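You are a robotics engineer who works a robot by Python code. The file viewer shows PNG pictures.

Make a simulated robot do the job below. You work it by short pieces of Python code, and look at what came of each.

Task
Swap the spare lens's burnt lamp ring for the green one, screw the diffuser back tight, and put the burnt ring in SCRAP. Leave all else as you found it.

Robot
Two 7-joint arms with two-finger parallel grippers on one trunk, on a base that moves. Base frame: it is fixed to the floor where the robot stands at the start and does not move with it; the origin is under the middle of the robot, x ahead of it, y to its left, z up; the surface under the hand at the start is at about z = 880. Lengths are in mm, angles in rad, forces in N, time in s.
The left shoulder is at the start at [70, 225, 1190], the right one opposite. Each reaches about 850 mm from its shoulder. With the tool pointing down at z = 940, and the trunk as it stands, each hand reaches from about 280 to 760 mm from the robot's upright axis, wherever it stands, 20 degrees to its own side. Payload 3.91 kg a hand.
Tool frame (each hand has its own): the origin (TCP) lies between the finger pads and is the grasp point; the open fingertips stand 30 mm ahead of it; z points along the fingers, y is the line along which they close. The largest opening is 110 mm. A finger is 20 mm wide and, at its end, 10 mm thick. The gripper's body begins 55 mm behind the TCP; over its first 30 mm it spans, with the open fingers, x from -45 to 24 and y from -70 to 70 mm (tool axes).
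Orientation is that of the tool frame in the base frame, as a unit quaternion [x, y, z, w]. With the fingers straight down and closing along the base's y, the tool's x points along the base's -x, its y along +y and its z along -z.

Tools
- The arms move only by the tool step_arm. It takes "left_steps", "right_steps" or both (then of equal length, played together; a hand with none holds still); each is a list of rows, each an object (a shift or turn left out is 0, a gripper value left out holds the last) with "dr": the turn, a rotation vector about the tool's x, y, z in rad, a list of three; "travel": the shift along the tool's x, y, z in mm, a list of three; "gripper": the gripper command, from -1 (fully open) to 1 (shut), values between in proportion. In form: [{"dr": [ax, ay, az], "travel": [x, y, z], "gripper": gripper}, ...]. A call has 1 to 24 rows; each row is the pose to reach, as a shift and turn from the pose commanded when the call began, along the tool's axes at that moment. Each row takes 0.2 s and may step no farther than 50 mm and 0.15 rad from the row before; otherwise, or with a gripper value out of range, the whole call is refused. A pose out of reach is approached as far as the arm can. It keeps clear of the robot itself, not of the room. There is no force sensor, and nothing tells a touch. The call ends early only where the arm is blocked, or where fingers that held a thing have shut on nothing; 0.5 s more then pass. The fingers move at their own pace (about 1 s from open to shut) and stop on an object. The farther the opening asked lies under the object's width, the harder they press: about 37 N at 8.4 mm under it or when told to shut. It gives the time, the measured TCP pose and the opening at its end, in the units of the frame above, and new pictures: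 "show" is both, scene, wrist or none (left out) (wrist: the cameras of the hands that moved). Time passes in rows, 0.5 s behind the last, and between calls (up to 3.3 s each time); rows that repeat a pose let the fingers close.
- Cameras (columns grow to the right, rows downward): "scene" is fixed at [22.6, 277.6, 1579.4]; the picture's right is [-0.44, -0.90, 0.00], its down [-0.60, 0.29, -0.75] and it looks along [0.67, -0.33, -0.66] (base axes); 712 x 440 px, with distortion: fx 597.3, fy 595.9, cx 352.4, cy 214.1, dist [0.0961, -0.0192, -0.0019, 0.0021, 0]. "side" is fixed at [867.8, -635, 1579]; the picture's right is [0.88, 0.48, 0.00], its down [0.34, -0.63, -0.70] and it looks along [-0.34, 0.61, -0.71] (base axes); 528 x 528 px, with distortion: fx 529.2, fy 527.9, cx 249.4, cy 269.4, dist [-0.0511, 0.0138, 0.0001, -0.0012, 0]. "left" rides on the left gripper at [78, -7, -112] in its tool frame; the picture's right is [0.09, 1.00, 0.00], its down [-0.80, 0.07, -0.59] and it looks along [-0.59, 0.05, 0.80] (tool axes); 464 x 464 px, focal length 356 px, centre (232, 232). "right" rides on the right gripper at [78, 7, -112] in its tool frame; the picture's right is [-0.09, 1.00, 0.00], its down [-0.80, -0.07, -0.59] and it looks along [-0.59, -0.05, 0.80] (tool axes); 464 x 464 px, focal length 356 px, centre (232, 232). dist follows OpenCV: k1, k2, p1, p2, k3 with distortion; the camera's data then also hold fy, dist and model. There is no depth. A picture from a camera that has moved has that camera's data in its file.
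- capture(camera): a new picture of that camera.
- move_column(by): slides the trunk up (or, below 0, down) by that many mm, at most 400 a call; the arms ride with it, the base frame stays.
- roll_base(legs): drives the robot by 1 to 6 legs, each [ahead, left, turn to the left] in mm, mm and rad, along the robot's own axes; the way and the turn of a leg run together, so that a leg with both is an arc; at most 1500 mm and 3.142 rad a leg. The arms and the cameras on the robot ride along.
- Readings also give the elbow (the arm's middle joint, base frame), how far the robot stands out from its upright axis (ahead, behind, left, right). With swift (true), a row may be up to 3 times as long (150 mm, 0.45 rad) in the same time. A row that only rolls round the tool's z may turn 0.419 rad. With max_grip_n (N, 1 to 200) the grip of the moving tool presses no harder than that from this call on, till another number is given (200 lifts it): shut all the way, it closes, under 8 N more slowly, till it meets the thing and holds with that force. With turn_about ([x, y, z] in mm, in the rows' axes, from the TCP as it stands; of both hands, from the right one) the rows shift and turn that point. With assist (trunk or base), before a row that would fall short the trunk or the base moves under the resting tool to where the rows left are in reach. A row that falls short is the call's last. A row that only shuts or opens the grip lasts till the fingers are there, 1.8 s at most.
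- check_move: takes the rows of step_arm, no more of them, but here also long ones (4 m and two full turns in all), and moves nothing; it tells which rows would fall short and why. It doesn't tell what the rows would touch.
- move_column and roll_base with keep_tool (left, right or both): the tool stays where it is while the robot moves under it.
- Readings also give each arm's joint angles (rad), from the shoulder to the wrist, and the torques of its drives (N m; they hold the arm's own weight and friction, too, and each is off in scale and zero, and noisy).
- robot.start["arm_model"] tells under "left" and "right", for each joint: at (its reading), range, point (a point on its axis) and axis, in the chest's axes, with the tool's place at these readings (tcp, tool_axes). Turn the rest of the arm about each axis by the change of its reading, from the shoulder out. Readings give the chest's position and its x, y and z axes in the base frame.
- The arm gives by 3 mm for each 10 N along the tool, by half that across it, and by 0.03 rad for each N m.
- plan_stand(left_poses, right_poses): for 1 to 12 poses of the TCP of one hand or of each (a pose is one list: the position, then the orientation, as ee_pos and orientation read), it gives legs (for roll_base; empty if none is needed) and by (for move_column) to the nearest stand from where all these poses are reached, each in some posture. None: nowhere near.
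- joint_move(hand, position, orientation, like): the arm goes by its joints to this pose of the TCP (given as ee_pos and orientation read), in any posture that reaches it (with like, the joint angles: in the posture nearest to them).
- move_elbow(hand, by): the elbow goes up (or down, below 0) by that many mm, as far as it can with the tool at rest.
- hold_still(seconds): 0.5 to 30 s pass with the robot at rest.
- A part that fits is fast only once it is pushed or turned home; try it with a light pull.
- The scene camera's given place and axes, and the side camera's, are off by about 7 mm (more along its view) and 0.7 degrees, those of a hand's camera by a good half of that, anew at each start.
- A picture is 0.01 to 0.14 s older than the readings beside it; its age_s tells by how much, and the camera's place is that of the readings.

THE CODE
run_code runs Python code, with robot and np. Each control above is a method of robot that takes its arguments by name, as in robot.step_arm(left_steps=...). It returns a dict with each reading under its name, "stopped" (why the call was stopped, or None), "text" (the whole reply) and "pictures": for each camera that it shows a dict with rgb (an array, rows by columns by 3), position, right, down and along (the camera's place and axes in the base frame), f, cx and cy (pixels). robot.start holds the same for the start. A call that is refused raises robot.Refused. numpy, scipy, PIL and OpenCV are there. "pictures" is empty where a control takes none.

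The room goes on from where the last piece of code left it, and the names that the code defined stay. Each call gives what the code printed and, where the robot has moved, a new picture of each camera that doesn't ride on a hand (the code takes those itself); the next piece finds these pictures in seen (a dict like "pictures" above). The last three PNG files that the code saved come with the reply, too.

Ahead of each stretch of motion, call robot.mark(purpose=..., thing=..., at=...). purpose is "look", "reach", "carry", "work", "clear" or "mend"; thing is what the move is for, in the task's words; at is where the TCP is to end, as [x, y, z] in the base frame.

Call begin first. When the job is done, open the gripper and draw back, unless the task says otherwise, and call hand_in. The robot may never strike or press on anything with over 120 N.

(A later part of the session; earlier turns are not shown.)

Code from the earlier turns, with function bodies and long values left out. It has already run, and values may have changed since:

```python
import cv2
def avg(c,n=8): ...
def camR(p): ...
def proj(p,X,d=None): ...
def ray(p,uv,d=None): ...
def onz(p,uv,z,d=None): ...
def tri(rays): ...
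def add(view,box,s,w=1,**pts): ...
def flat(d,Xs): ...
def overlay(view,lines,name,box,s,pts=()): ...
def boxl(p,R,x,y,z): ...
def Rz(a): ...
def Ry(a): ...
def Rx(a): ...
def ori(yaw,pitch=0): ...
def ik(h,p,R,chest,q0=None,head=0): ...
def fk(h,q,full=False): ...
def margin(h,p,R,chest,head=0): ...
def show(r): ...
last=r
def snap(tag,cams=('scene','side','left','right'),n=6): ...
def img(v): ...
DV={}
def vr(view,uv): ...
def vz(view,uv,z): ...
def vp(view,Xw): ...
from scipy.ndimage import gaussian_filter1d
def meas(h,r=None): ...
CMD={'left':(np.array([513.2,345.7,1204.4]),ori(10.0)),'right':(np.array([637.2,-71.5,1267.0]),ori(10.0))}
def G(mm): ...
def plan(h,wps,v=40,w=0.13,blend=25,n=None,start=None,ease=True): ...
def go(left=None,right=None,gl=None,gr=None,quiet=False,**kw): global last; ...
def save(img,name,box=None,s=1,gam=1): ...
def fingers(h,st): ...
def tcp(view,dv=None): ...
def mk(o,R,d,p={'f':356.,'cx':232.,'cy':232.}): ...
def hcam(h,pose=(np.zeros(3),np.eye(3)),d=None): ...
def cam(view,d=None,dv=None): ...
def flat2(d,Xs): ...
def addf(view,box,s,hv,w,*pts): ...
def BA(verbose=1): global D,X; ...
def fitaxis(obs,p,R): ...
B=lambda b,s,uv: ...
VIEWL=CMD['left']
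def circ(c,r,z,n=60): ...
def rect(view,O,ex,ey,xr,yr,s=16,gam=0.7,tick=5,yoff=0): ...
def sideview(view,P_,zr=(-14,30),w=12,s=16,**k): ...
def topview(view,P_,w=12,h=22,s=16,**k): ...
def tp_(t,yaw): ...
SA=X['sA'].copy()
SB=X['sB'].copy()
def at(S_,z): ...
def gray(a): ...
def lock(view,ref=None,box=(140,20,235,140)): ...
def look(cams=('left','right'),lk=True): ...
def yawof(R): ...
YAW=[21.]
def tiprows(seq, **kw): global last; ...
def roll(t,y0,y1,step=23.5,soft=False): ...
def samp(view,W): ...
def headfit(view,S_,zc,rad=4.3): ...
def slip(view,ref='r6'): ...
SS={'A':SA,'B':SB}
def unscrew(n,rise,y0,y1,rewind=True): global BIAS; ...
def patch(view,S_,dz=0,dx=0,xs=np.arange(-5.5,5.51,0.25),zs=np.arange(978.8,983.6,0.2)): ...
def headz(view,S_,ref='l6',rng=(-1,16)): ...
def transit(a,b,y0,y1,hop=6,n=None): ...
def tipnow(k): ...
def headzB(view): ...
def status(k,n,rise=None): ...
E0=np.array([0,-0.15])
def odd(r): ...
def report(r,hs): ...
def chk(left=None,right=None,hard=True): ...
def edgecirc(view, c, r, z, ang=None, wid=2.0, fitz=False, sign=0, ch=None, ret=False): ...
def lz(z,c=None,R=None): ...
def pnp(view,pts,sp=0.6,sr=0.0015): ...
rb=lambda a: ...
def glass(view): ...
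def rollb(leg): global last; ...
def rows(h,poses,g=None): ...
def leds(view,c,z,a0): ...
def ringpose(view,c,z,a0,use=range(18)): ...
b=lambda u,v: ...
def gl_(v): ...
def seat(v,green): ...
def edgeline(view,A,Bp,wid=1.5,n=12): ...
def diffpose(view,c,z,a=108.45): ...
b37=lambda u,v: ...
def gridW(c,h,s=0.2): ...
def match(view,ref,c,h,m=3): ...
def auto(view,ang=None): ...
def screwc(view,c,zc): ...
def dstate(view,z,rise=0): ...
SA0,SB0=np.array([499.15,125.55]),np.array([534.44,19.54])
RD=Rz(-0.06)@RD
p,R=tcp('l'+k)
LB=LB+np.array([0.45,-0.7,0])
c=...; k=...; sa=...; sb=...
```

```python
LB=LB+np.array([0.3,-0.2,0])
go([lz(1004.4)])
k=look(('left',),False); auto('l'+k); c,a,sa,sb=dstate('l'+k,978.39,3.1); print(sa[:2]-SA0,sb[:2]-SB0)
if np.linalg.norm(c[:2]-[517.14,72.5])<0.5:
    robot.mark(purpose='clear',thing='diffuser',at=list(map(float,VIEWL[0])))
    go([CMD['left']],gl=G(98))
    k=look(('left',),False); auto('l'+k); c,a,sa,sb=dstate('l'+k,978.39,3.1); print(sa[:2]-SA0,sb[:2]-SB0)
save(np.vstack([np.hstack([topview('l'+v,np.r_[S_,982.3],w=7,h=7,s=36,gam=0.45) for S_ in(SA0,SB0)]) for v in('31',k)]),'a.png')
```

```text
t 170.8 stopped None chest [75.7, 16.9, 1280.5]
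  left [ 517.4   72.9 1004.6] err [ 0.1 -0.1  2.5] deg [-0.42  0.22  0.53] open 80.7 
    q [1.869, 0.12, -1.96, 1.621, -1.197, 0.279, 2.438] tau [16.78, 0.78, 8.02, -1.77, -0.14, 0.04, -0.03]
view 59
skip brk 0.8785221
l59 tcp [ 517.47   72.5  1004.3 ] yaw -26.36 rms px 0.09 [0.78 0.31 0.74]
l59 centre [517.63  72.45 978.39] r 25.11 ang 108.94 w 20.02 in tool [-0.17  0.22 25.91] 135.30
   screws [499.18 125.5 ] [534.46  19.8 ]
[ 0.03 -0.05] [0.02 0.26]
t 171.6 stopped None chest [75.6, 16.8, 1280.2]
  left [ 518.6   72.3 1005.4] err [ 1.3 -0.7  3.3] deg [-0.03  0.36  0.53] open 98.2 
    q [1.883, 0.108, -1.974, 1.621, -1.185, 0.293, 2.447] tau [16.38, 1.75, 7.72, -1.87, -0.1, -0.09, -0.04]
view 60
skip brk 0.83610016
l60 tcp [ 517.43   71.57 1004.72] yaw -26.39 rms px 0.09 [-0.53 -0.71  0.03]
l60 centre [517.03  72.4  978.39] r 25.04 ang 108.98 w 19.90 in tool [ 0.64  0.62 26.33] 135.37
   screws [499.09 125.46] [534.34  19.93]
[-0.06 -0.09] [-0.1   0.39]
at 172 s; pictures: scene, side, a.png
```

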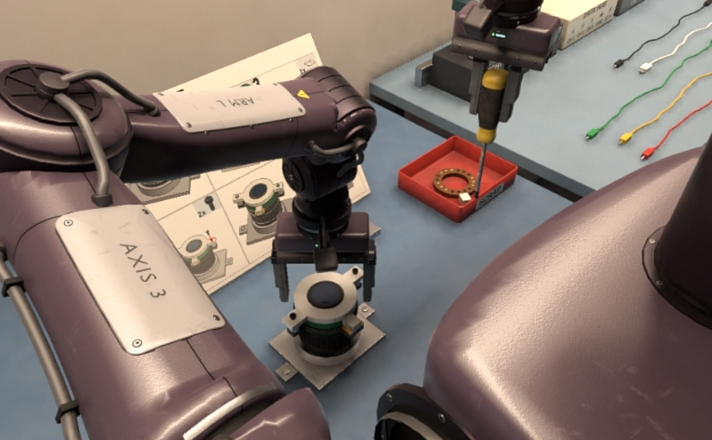

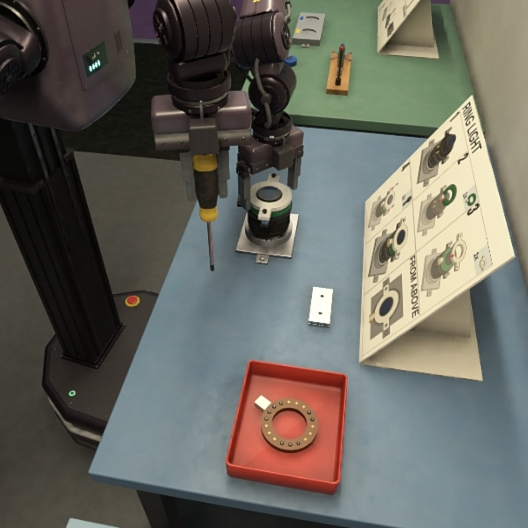

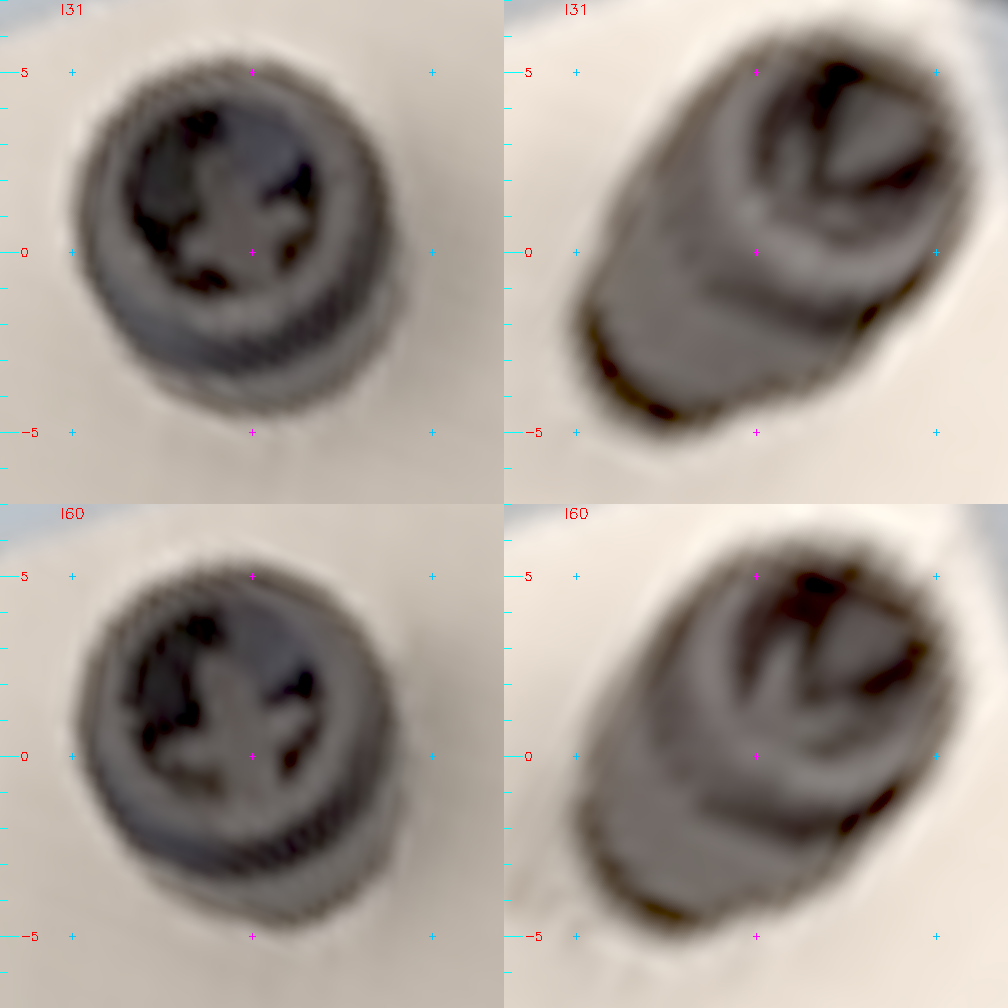

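```python
p6,R6=tcp('l6'); VL=(p6+np.array([0.2,0.5,-2.3]),VIEWL[1])
pl=plan('left',[lz(1040),((490,118,1062),ori(-39,19)),VL],blend=26)
print(YAW,slip('r46'))
BIAS=np.array([2.0,1.5,-0.6]); TIP=np.array([-0.5,-1.7,174.])
e=tp_(at(SB,990),364); e2=tp_(at(SB,1008),360)
pr=[CMD['right']]*4+plan('right',[e2,e],blend=14)
chk(pl,pr)
robot.mark(purpose='reach',thing='diffuser screw',at=list(map(float,e[0])))
go(pl,pr,gl=[None,None,-1]); YAW[0]=364
k=look(('left','right','scene','side'),False); print(lock('l'+k,'l6',(150,5,280,80)))
save(np.hstack([sideview('l29',SB),sideview('l'+k,SB),sideview('l'+k,SA),topview('r'+k,SB)]),'a.png'); save(img('l'+k),'b.png',(120,60,310,220),6,0.7)
```

```text
[np.float64(304.42704220486917)] [0.16 0.34]
13 rows: every row is in reach
t 175.4 stopped None chest [72.7, 18.4, 1280.0]
  left [ 463.5  158.4 1042. ] err [ 0.41 -0.01  3.04] deg [-0.3   0.25  0.43] open 109.9 
    q [1.852, 1.094, -2.061, 2.335, -0.572, -0.136, 1.623] tau [11.26, -1.26, 7.84, 1.7, 1.14, -0.1, -0.01]
  right [ 531.5   22.  1161. ] err [-4.28 -1.09 -2.4 ] deg [-0.23 -0.12  0.24] open 28.9 
    q [2.651, 0.168, -2.449, 1.876, -0.681, 0.841, -3.005] tau [11.54, 3.05, 3.53, -5.3, -0.07, 0.11, -0.12]
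view 61
[-1.41  3.76]
at 175 s; pictures: scene, side, a.png, b.png
```

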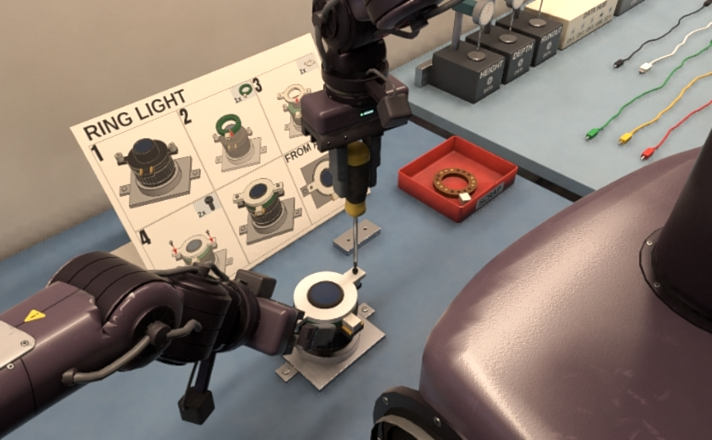

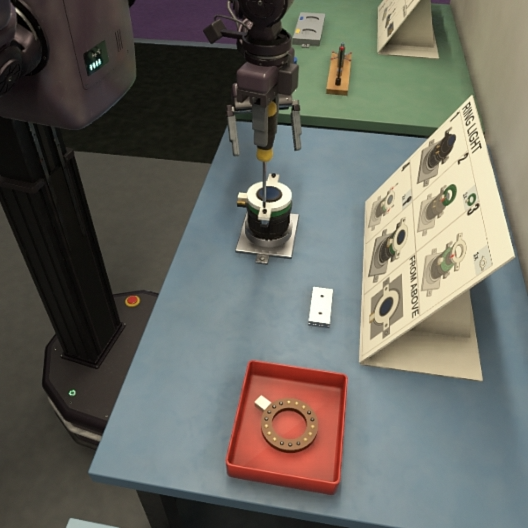

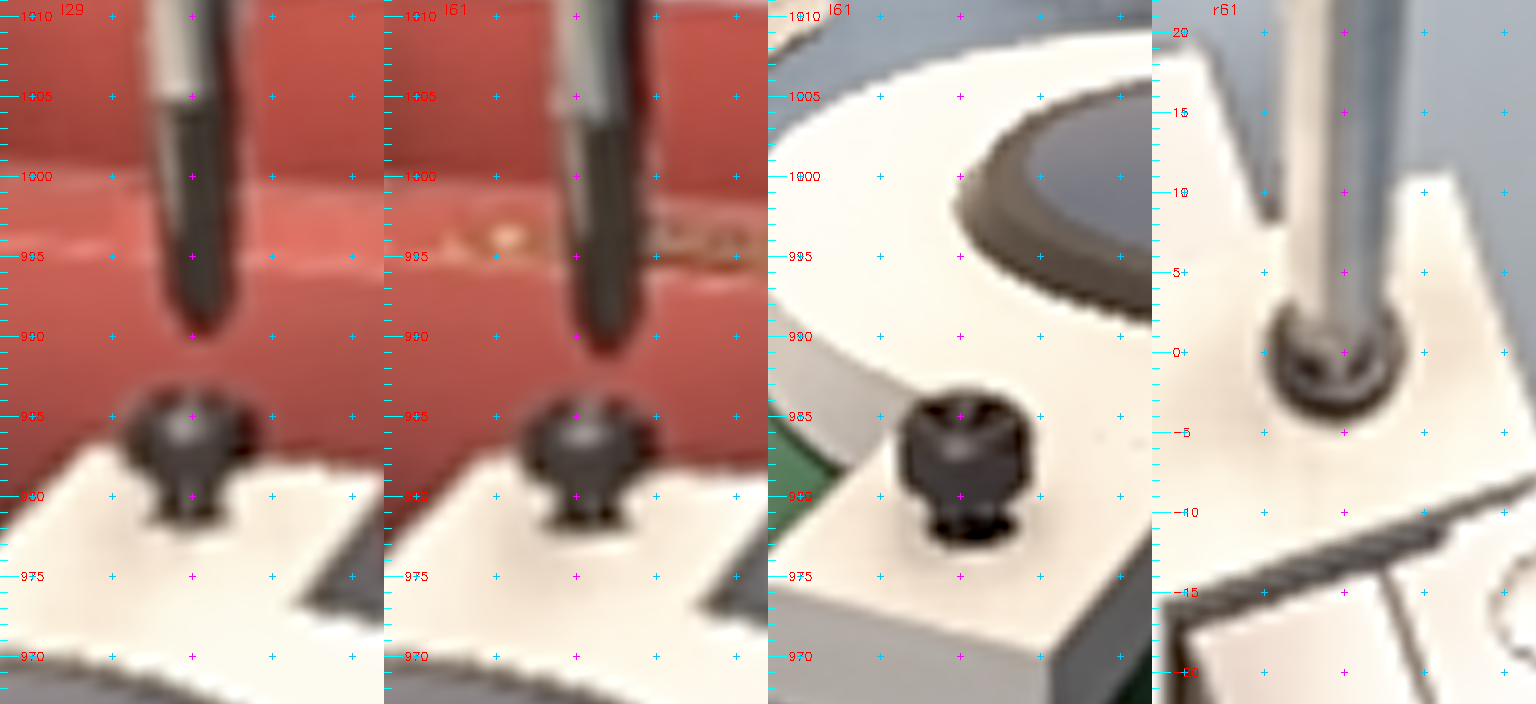

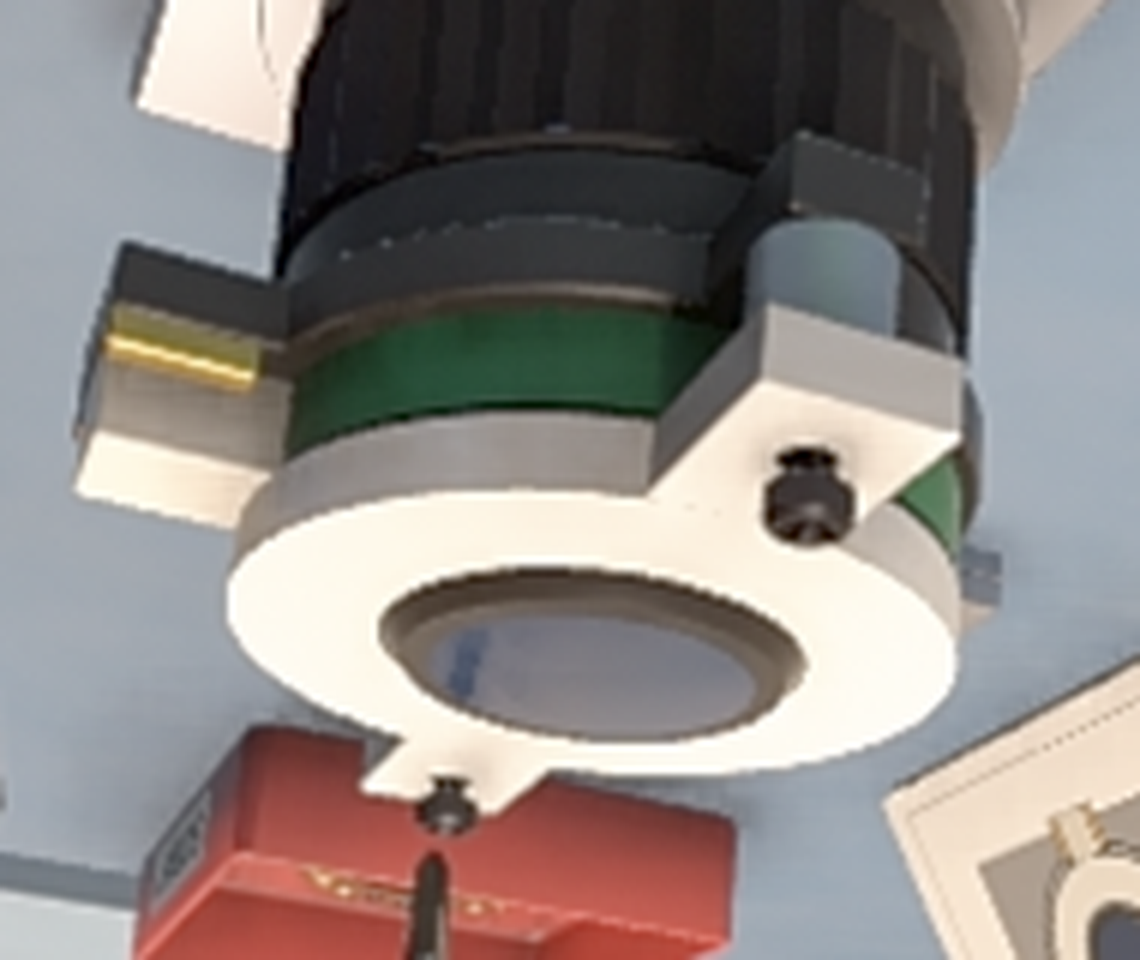

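```python
def shift2(view,ref,uv,h=9,init=(0,0)):
    x0,y0=int(uv[0])-h,max(int(uv[1])-h,0); W=np.float32([[1,0,x0+init[0]],[0,1,y0+init[1]]])
    cc,W=cv2.findTransformECC(gray(img(ref))[y0:y0+2*h,x0:x0+2*h],gray(img(view)),W,cv2.MOTION_TRANSLATION,(3,60,1e-5),None,3); return W[:,2]-[x0,y0],cc
F6=[X['pBf'],X['pAk'],X['cardB'],vz('l6',(142.5,97.5),952),vz('l6',(256,79),951),vz('l6',(200,165),981)]
def reg(view):
    DV.pop(view,None); pts=[]
    for W in F6:
        uv=vp('l6',W); s,cc=shift2(view,'l6',uv,init=(-1.4,3.7)); pts.append((W,uv+s))
    pnp(view,pts,2,0.006)
reg('l61'); LREF='l61'
m,e=status('61','B',3.1); print(headz('l61',SA,rng=(-1,6)))
save(np.hstack([sideview('l29',SB),sideview('l'+k,SB),sideview('l29',SA),sideview('l'+k,SA)]),'a.png')
```

```text
l61 tcp [ 463.13  158.99 1040.18] yaw -51.12 rms px 0.18 [0.02 0.26 1.25]
61 B rise 3.15 tip-screw [-0.92 -0.1 ] tipz 986.9 slip [0.5 0.3]
3.1999999999999993
at 175 s; pictures: a.png
```

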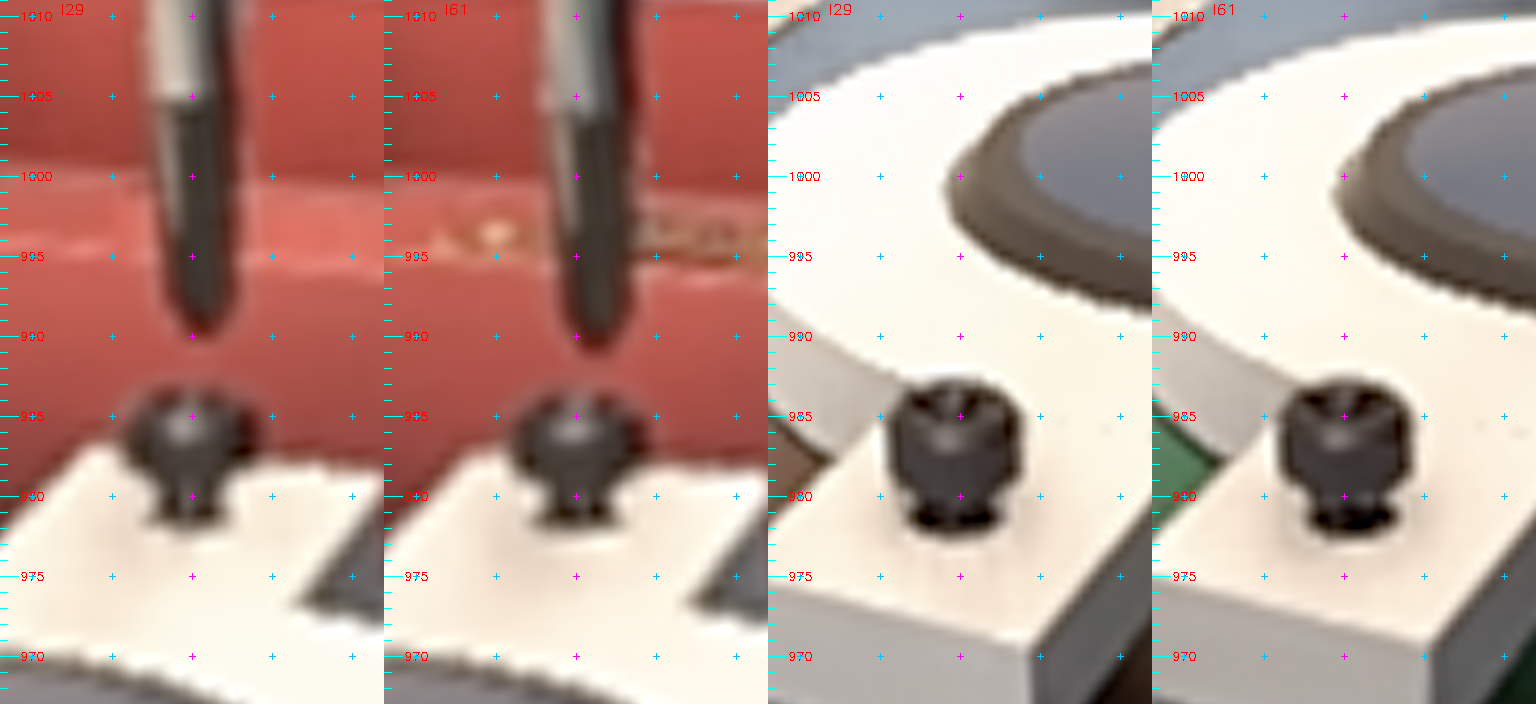

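```python
BIAS=BIAS+np.array([0.85,0.15,1.7])
def tipchk(seq):
    p0,R0=CMD['right']; t0=p0+R0@TIP
    rs=[{'travel':[round(float(v),4) for v in R0.T@(np.array(t)-t0)],'dr':[0,0,float(-np.radians(y-YAW[0]))]} for t,y in seq[:24]]
    t=robot.check_move(right_steps=rs)['text']
    assert t.strip()=='every row is in reach',t
def screwin(n,rise,y0,y1,lift=True,pre=2.3):
    S_=SS[n]; dr=0.78*(y0-y1)/360; t=at(S_,979.3+rise-dr-pre)
    seq=[(at(S_,982.5+rise),y0),(at(S_,980+rise),y0),(t,y0)]+roll(t,y0,y1,soft=True)
    if lift: seq+=[(at(S_,980.5+rise-dr),y1),(at(S_,985.5+rise-dr),y1)]
    tipchk(seq); tiprows(seq); k=look(); return k,status(k,n)[0]
robot.mark(purpose='work',thing='diffuser screw',at=list(map(float,tp_(at(SB,981),6)[0])))
k,r2=screwin('B',3.15,364,6)
save(np.hstack([sideview('l61',SB),sideview('l'+k,SB),sideview('l'+k,SA),topview('r'+k,SB)]),'a.png')
```

```text
t 180.7 stopped None chest [74.9, 19.1, 1279.8]
  right [ 533.7   21.3 1162.8] err [-2.88 -1.91 -0.17] deg [-0.12  0.11  0.31] open 28.9 
    q [2.297, 0.377, -1.997, 1.778, -1.307, 0.625, 2.969] tau [12.7, 0.58, 7.47, -3.47, -0.16, 0.17, 0.01]
view 62 shift [ 0.33 -0.14]
62 B rise 2.22 tip-screw [-0.5   0.36] tipz 988.5 slip [0.44 0.14]
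at 181 s; pictures: scene, side, a.png
```

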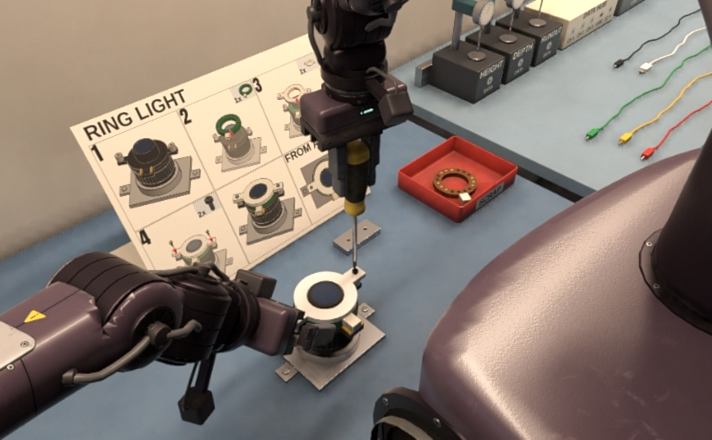

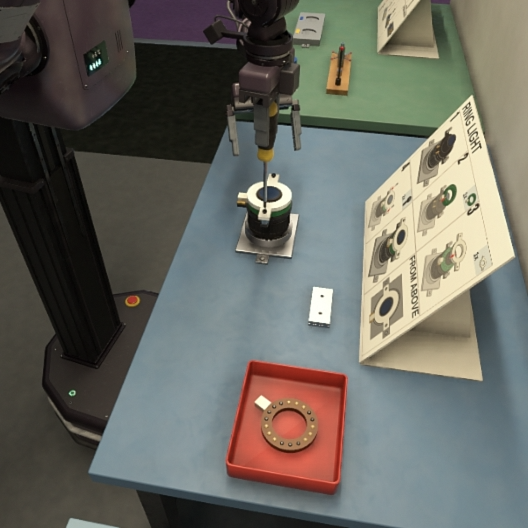

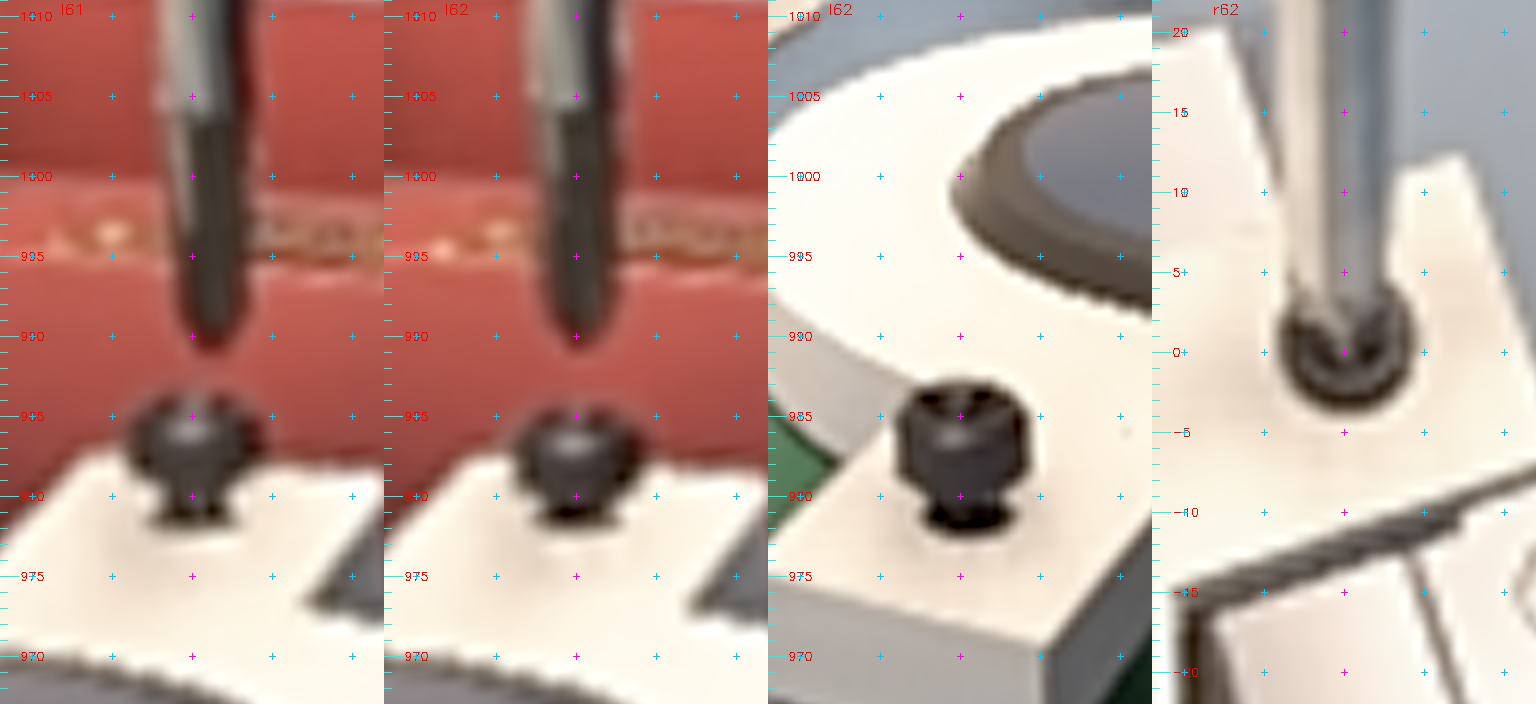

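```python
BIAS=BIAS+np.array([0.2,-0.2,-0.6])
t0=CMD['right'][0]+CMD['right'][1]@TIP
robot.mark(purpose='reach',thing='diffuser screw',at=list(map(float,tp_(at(SA,989),16)[0])))
seq=transit(t0,at(SA,989),6,376); tipchk(seq); tiprows(seq,swift=True)
k0=look(); m,e=status(k0,'A',3.15); assert np.linalg.norm(e)<2.2
BIAS=BIAS-0.85*np.r_[e-E0,0]
robot.mark(purpose='work',thing='diffuser screw',at=list(map(float,tp_(at(SA,979),16)[0])))
k,r2=screwin('A',3.15,376,17.5)
save(np.hstack([sideview('l'+k0,SA),sideview('l'+k,SA),topview('r'+k0,SA),topview('r'+k,SA)]),'a.png')
```

```text
t 184.6 stopped None chest [73.6, 19.6, 1280.7]
  right [ 496.5  128.1 1161.6] err [-4.5  -0.78 -1.9 ] deg [-0.45 -0.06  0.33] open 28.9 
    q [2.658, -0.108, -2.374, 1.738, -0.449, 0.929, -2.885] tau [10.37, 7.24, 2.17, -6.02, -0.11, 0.2, 0.05]
view 63 shift [-0.08 -0.07]
63 A rise 3.10 tip-screw [-1.21 -0.43] tipz 986.9 slip [ 0.29 -0.02]
t 189.3 stopped None chest [73.2, 20.1, 1280.8]
  right [ 497.6  127.  1161.1] err [-4.39 -2.09 -1.27] deg [-0.23 -0.03  0.69] open 28.9 
    q [2.269, 0.075, -1.922, 1.616, -1.251, 0.675, 2.951] tau [12.0, 3.85, 7.49, -4.19, -0.12, 0.16, -0.02]
view 64 shift [-0.4   0.05]
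64 A rise 2.40 tip-screw [0.33 0.52] tipz 986.6 slip [ 0.34 -0.14]
at 189 s; pictures: scene, side, a.png
```

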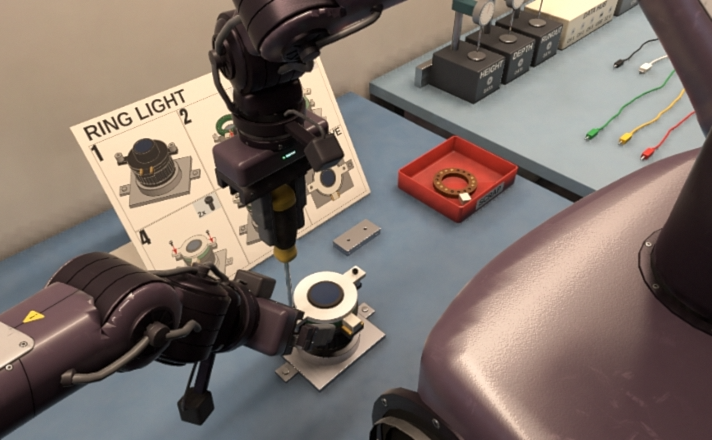

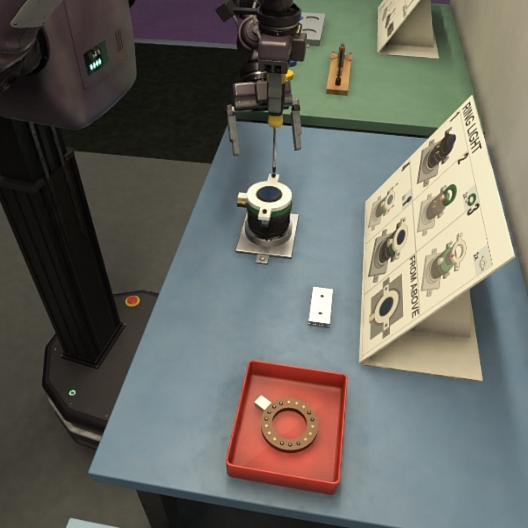

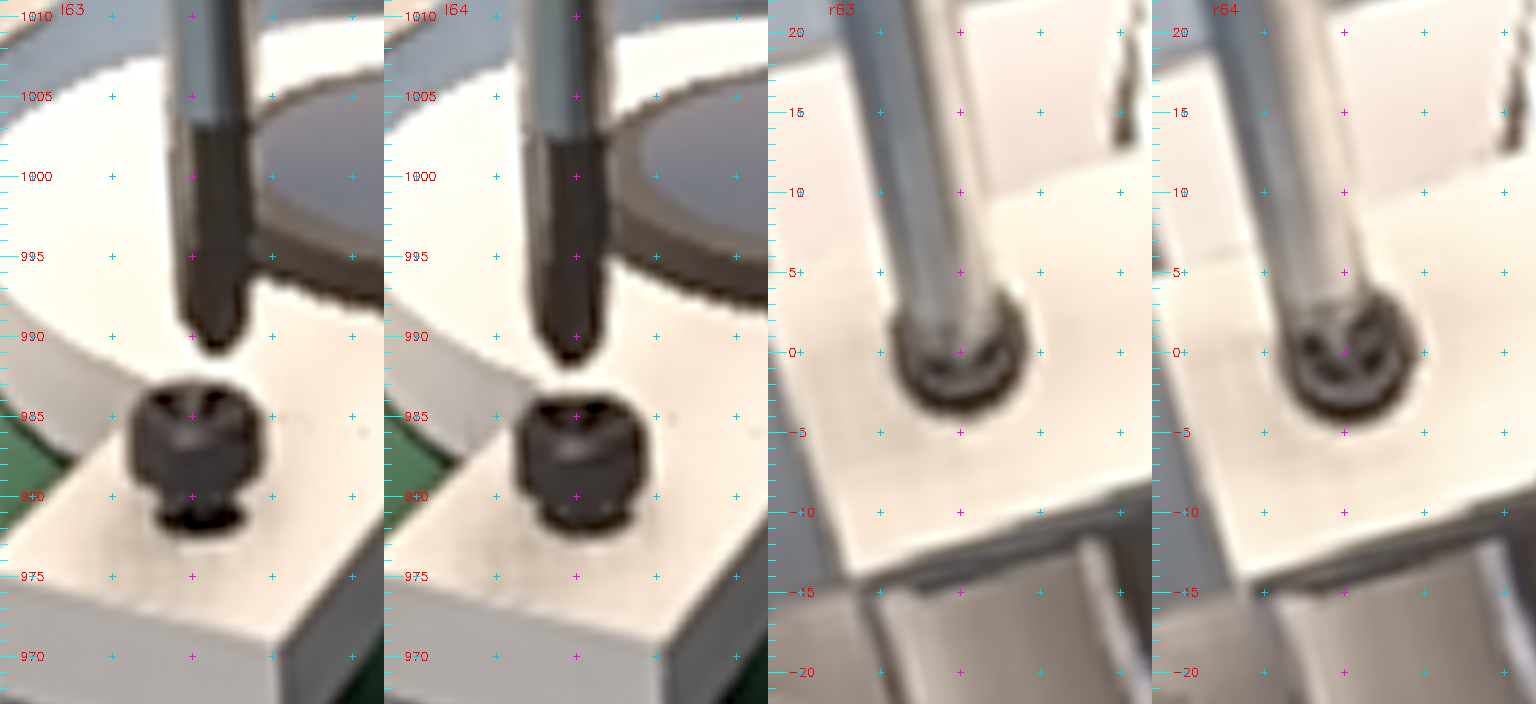

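```python
def rewind(n,rise,y):
    global BIAS
    seq=roll(at(SS[n],985.5+rise),YAW[0],y); tipchk(seq); tiprows(seq); e=status(look(),n,rise)[1]-E0
    assert np.linalg.norm(e)<2.2
    BIAS=BIAS-0.8*np.r_[e,0]
rise=2.37; ks=[]
for y0,y1 in[(377.5,17.5),(377.5,17.5),(377.5,197.5)]:
    rewind('A',rise,y0); k,r2=screwin('A',rise,y0,y1); ks.append(k); rise-=0.78*(y0-y1)/360
    if abs(r2-rise)>0.45: break
save(np.hstack([sideview('l'+k,SA) for k in ks]+[topview('r'+k,SA)]),'a.png')
```

```text
t 193.1 stopped None chest [72.7, 20.1, 1280.5]
  right [ 497.8  128.2 1161.4] err [-4.19 -0.89 -0.97] deg [-0.45 -0.07  0.22] open 28.9 
    q [2.674, -0.129, -2.398, 1.737, -0.396, 0.935, -2.882] tau [10.7, 7.05, 2.0, -5.68, -0.07, 0.1, -0.12]
view 65 shift [ 0.01 -0.17]
65 A rise 2.40 tip-screw [-0.31  0.04] tipz 987.1 slip [ 0.36 -0.16]
t 197.7 stopped None chest [73.9, 18.5, 1280.3]
  right [ 497.7  128.6 1159. ] err [-4.54 -0.33 -2.59] deg [-0.23 -0.03  0.33] open 28.9 
    q [2.232, 0.082, -1.883, 1.602, -1.304, 0.648, 2.932] tau [12.49, 3.49, 7.1, -4.33, -0.19, 0.19, -0.17]
view 66 shift [ 0.81 -0.35]
66 A rise 1.40 tip-screw [-0.71 -0.04] tipz 984.8 slip [ 0.37 -0.28]
t 201.4 stopped None chest [73.7, 20.6, 1280.6]
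  right [ 497.9  127.5 1159.1] err [-4.34 -1.43 -2.49] deg [-0.21 -0.15  0.33] open 28.9 
    q [2.679, -0.129, -2.41, 1.744, -0.372, 0.93, -2.873] tau [10.25, 6.35, 1.83, -5.84, -0.19, 0.22, -0.09]
view 67 shift [0.64 0.09]
67 A rise 1.50 tip-screw [-0.78 -0.48] tipz 985.6 slip [ 0.44 -0.28]
t 206.0 stopped None chest [73.5, 20.8, 1279.1]
  right [ 497.9  128.7 1160.4] err [-4.96 -0.5  -0.41] deg [-0.24  0.08  0.69] open 28.9 
    q [2.236, 0.08, -1.888, 1.597, -1.299, 0.654, 2.923] tau [11.88, 3.09, 7.19, -3.84, -0.11, 0.2, -0.04]
view 68 shift [ 1.16 -0.45]
68 A rise 0.70 tip-screw [-0.51  0.31] tipz 986.1 slip [ 0.41 -0.39]
t 209.8 stopped None chest [73.7, 21.0, 1279.6]
  right [ 497.3  127.3 1158.9] err [-5.56 -1.9  -1.91] deg [-0.19 -0.26  0.33] open 28.9 
    q [2.674, -0.124, -2.403, 1.745, -0.391, 0.925, -2.883] tau [10.22, 6.41, 2.23, -5.65, -0.15, 0.13, 0.01]
view 69 shift [ 0.24 -0.17]
69 A rise 0.80 tip-screw [ 0.56 -0.72] tipz 985.1 slip [ 0.42 -0.42]
t 212.9 stopped None chest [73.7, 21.1, 1279.4]
  right [ 500.1  126.1 1158.7] err [-4.29 -0.62 -1.72] deg [-0.24  0.08  0.45] open 28.9 
    q [2.276, 0.075, -1.937, 1.616, -1.237, 0.686, -0.19] tau [12.71, 4.14, 7.37, -4.16, -0.08, 0.07, -0.02]
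view 70 shift [ 0.6  -0.27]
70 A rise 0.40 tip-screw [0.65 0.43] tipz 984.8 slip [ 0.37 -0.24]
at 213 s; pictures: scene, side, a.png
```

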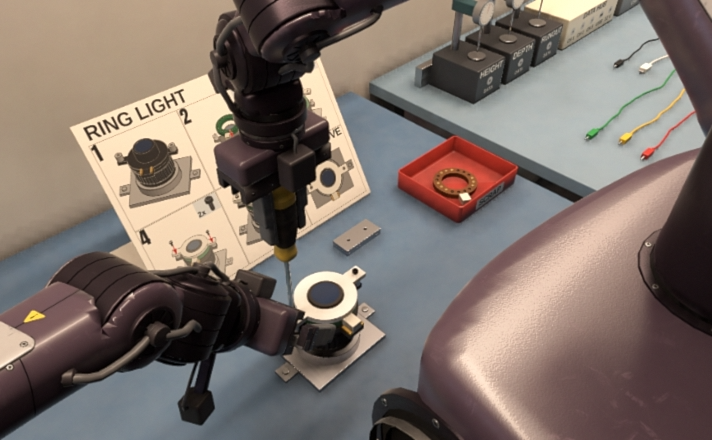

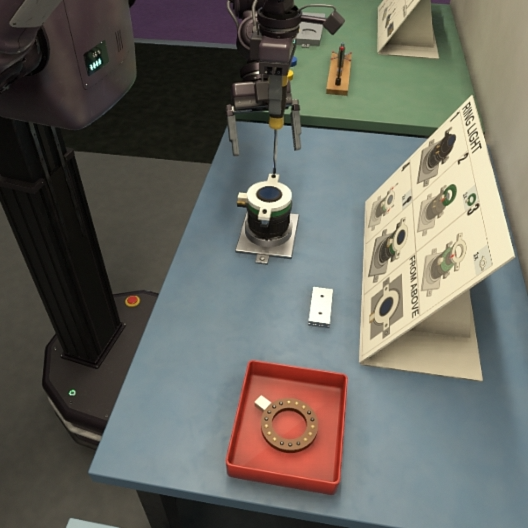

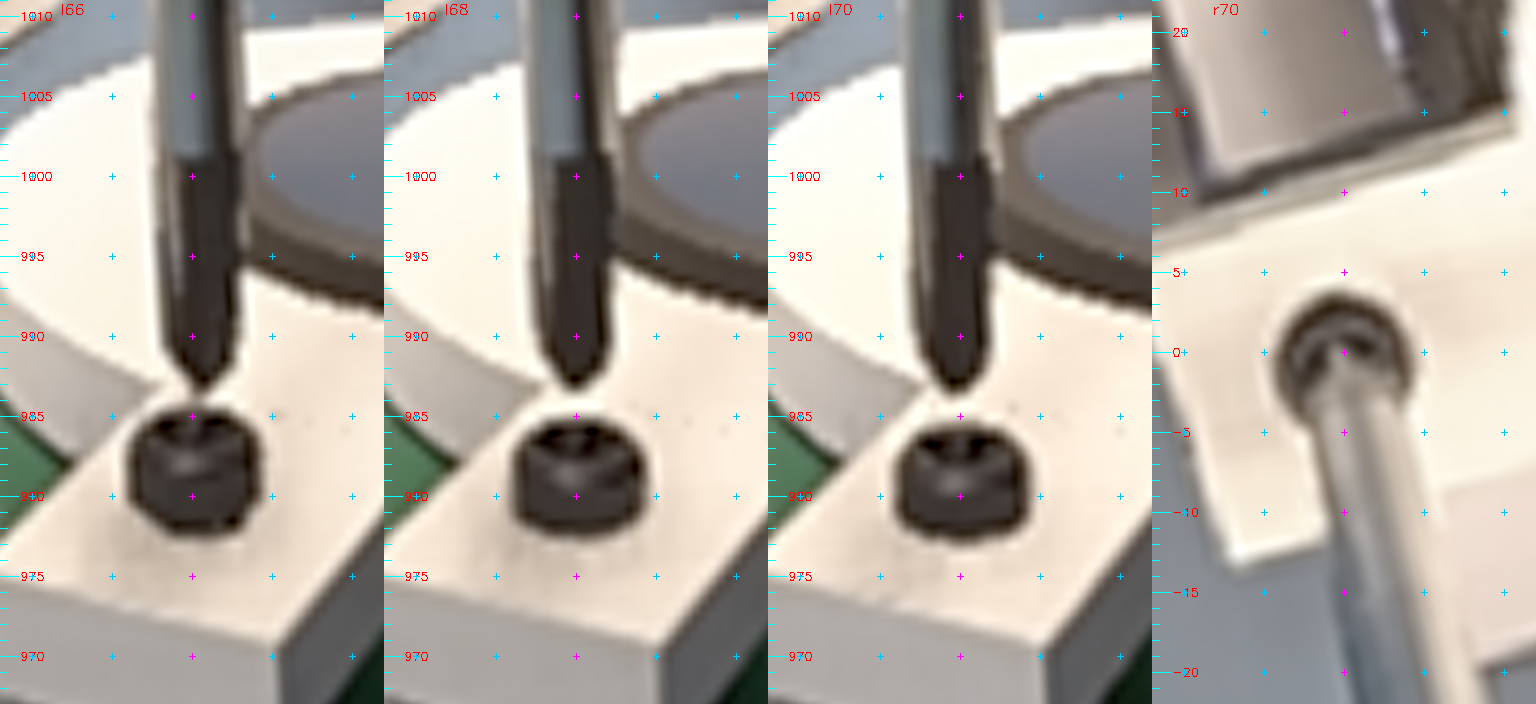

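```python
def blackend(view,S_):
    zs=np.arange(990,1003,0.05); g=patch(view,S_,xs=np.array([-0.6,-0.3,0.]),zs=zs).mean(1); d=gaussian_filter1d(g,8,order=1); return zs[np.argmax(d)]
import io,contextlib
TQ=[]
def tstep(n,seq):
    with contextlib.redirect_stdout(io.StringIO()) as f:
        try: r=tiprows(seq); k=look()
        except Exception as ex: err=f.getvalue(); r=None
    if r is None: print(err); raise RuntimeError
    dy=(yawof(tcp('r'+k)[1])-YAW[0]+180)%360-180; tq=r['right_joint torques'][6]; be=blackend('l'+k,SS[n])
    print(k,'yaw',round(YAW[0],1),'lag %.2f'%dy,'tau7',tq,'tau1',r['right_joint torques'][0],'open',r['right_opening'],'blade z %.2f'%be,'slip',slip('r'+k)); TQ.append((n,YAW[0],tq)); return k,tq,be
rewind('A',0.4,377.5)
t=at(SA,974.8)
k,tq,be0=tstep('A',[(at(SA,983),377.5),(at(SA,980),377.5),(at(SA,977),377.5),(t,371)]+roll(t,371,245))
while tq<0.2 and YAW[0]>120:
    k,tq,be=tstep('A',[(t,YAW[0]-15)])
    if be>be0+0.6: break
save(np.hstack([sideview('l7',SA),sideview('l'+k,SA),topview('r'+k,SA)]),'a.png')
```

```text
t 215.0 stopped None chest [73.2, 20.1, 1280.0]
  right [ 497.5  127.  1160.3] err [-4.92 -2.66 -0.1 ] deg [-0.23 -0.03  0.69] open 28.9 
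    q [2.665, -0.124, -2.4, 1.738, -0.398, 0.929, -2.892] tau [10.42, 6.22, 2.19, -5.95, -0.02, 0.18, -0.1]
view 71 shift [0.48 0.12]
71 A rise 0.40 tip-screw [-0.57 -0.08] tipz 985.2 slip [ 0.41 -0.45]
72 yaw 245.0 lag 0.50 tau7 0.03 tau1 9.25 open 28.9 blade z 994.30 slip [ 0.3  -0.28]
73 yaw 230.0 lag 0.57 tau7 0.01 tau1 8.83 open 28.9 blade z 994.30 slip [ 0.24 -0.24]
74 yaw 215.0 lag 0.46 tau7 0.04 tau1 9.85 open 28.9 blade z 994.35 slip [ 0.31 -0.14]
75 yaw 200.0 lag 0.58 tau7 0.12 tau1 9.51 open 28.9 blade z 994.35 slip [ 0.39 -0.15]
76 yaw 185.0 lag 0.44 tau7 0.09 tau1 9.8 open 28.9 blade z 994.35 slip [ 0.41 -0.04]
77 yaw 170.0 lag 0.83 tau7 0.16 tau1 8.87 open 28.9 blade z 994.25 slip [ 0.46 -0.02]
78 yaw 155.0 lag 1.39 tau7 0.23 tau1 9.24 open 28.9 blade z 994.45 slip [0.47 0.02]
at 221 s; pictures: scene, side, a.png
```

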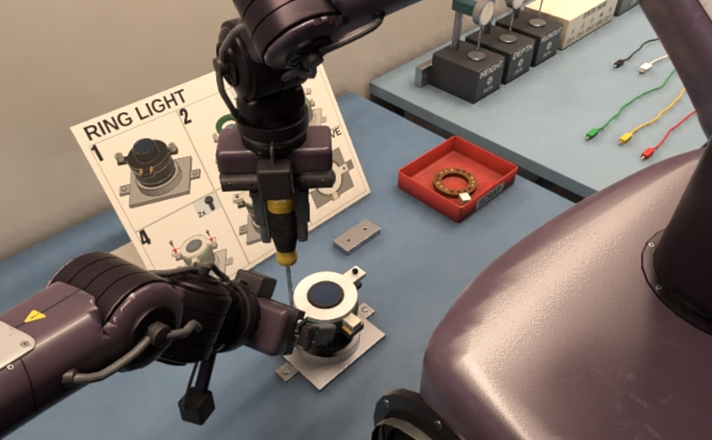

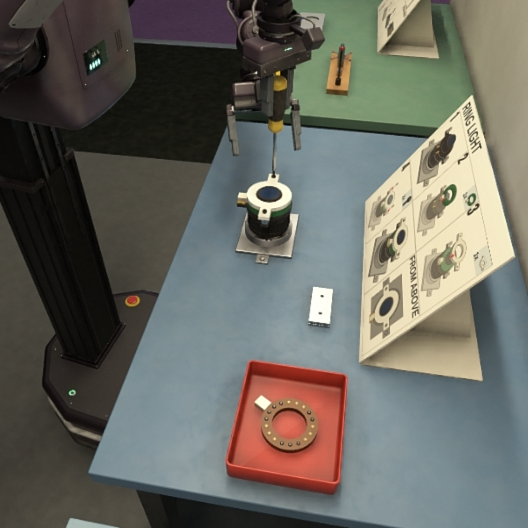

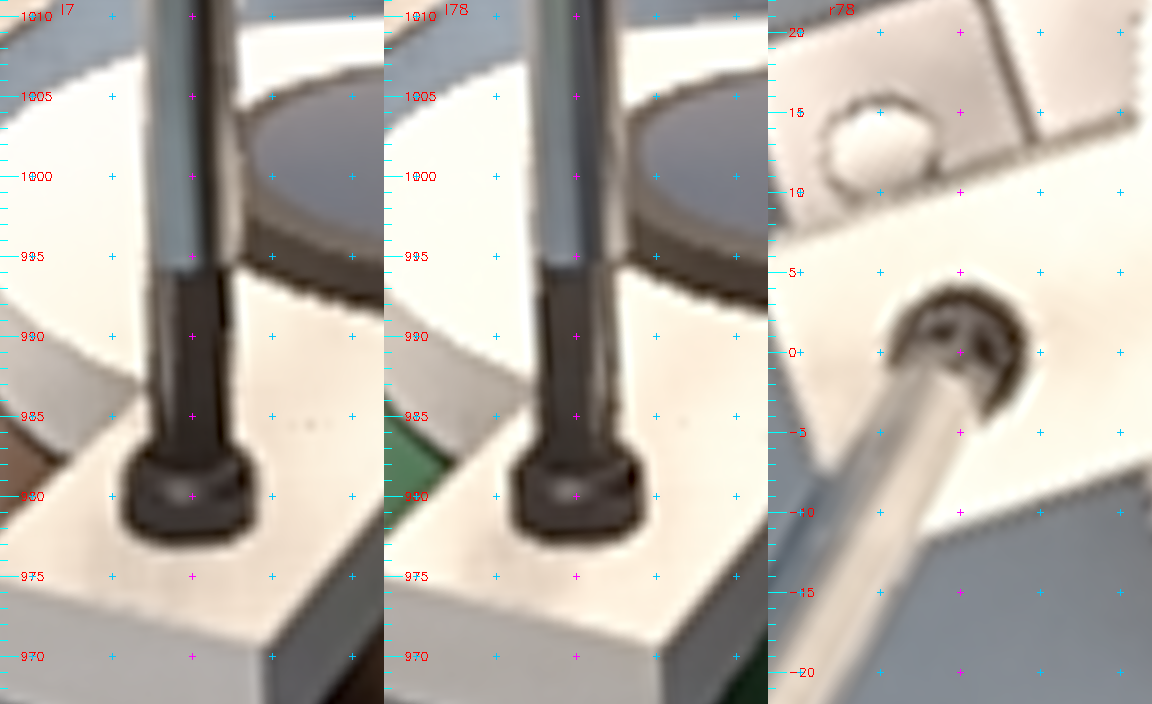

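```python
print(blackend('l7',SA))
t=at(SA,973.5)
for i in range(3):
    k,tq,be=tstep('A',[(t,YAW[0]-8)])
    if be>be0+0.5 or tq>0.42 or last['right_opening']>29.6: break
save(np.hstack([sideview('l78',SA),sideview('l'+k,SA),topview('r78',SA),topview('r'+k,SA)]),'a.png')
save(np.hstack([save(img(v),None,(170,70,290,290),4,0.7) for v in('r71','r78','r'+k)]),'b.png')
```

```text
994.1499999999962
79 yaw 147.0 lag 1.28 tau7 0.36 tau1 8.58 open 28.9 blade z 994.25 slip [0.55 0.03]
80 yaw 139.0 lag 1.51 tau7 0.41 tau1 9.43 open 28.9 blade z 994.25 slip [0.44 0.04]
81 yaw 131.0 lag 1.41 tau7 0.57 tau1 8.71 open 28.9 blade z 994.25 slip [ 0.42 -0.02]
at 223 s; pictures: scene, side, a.png, b.png
```

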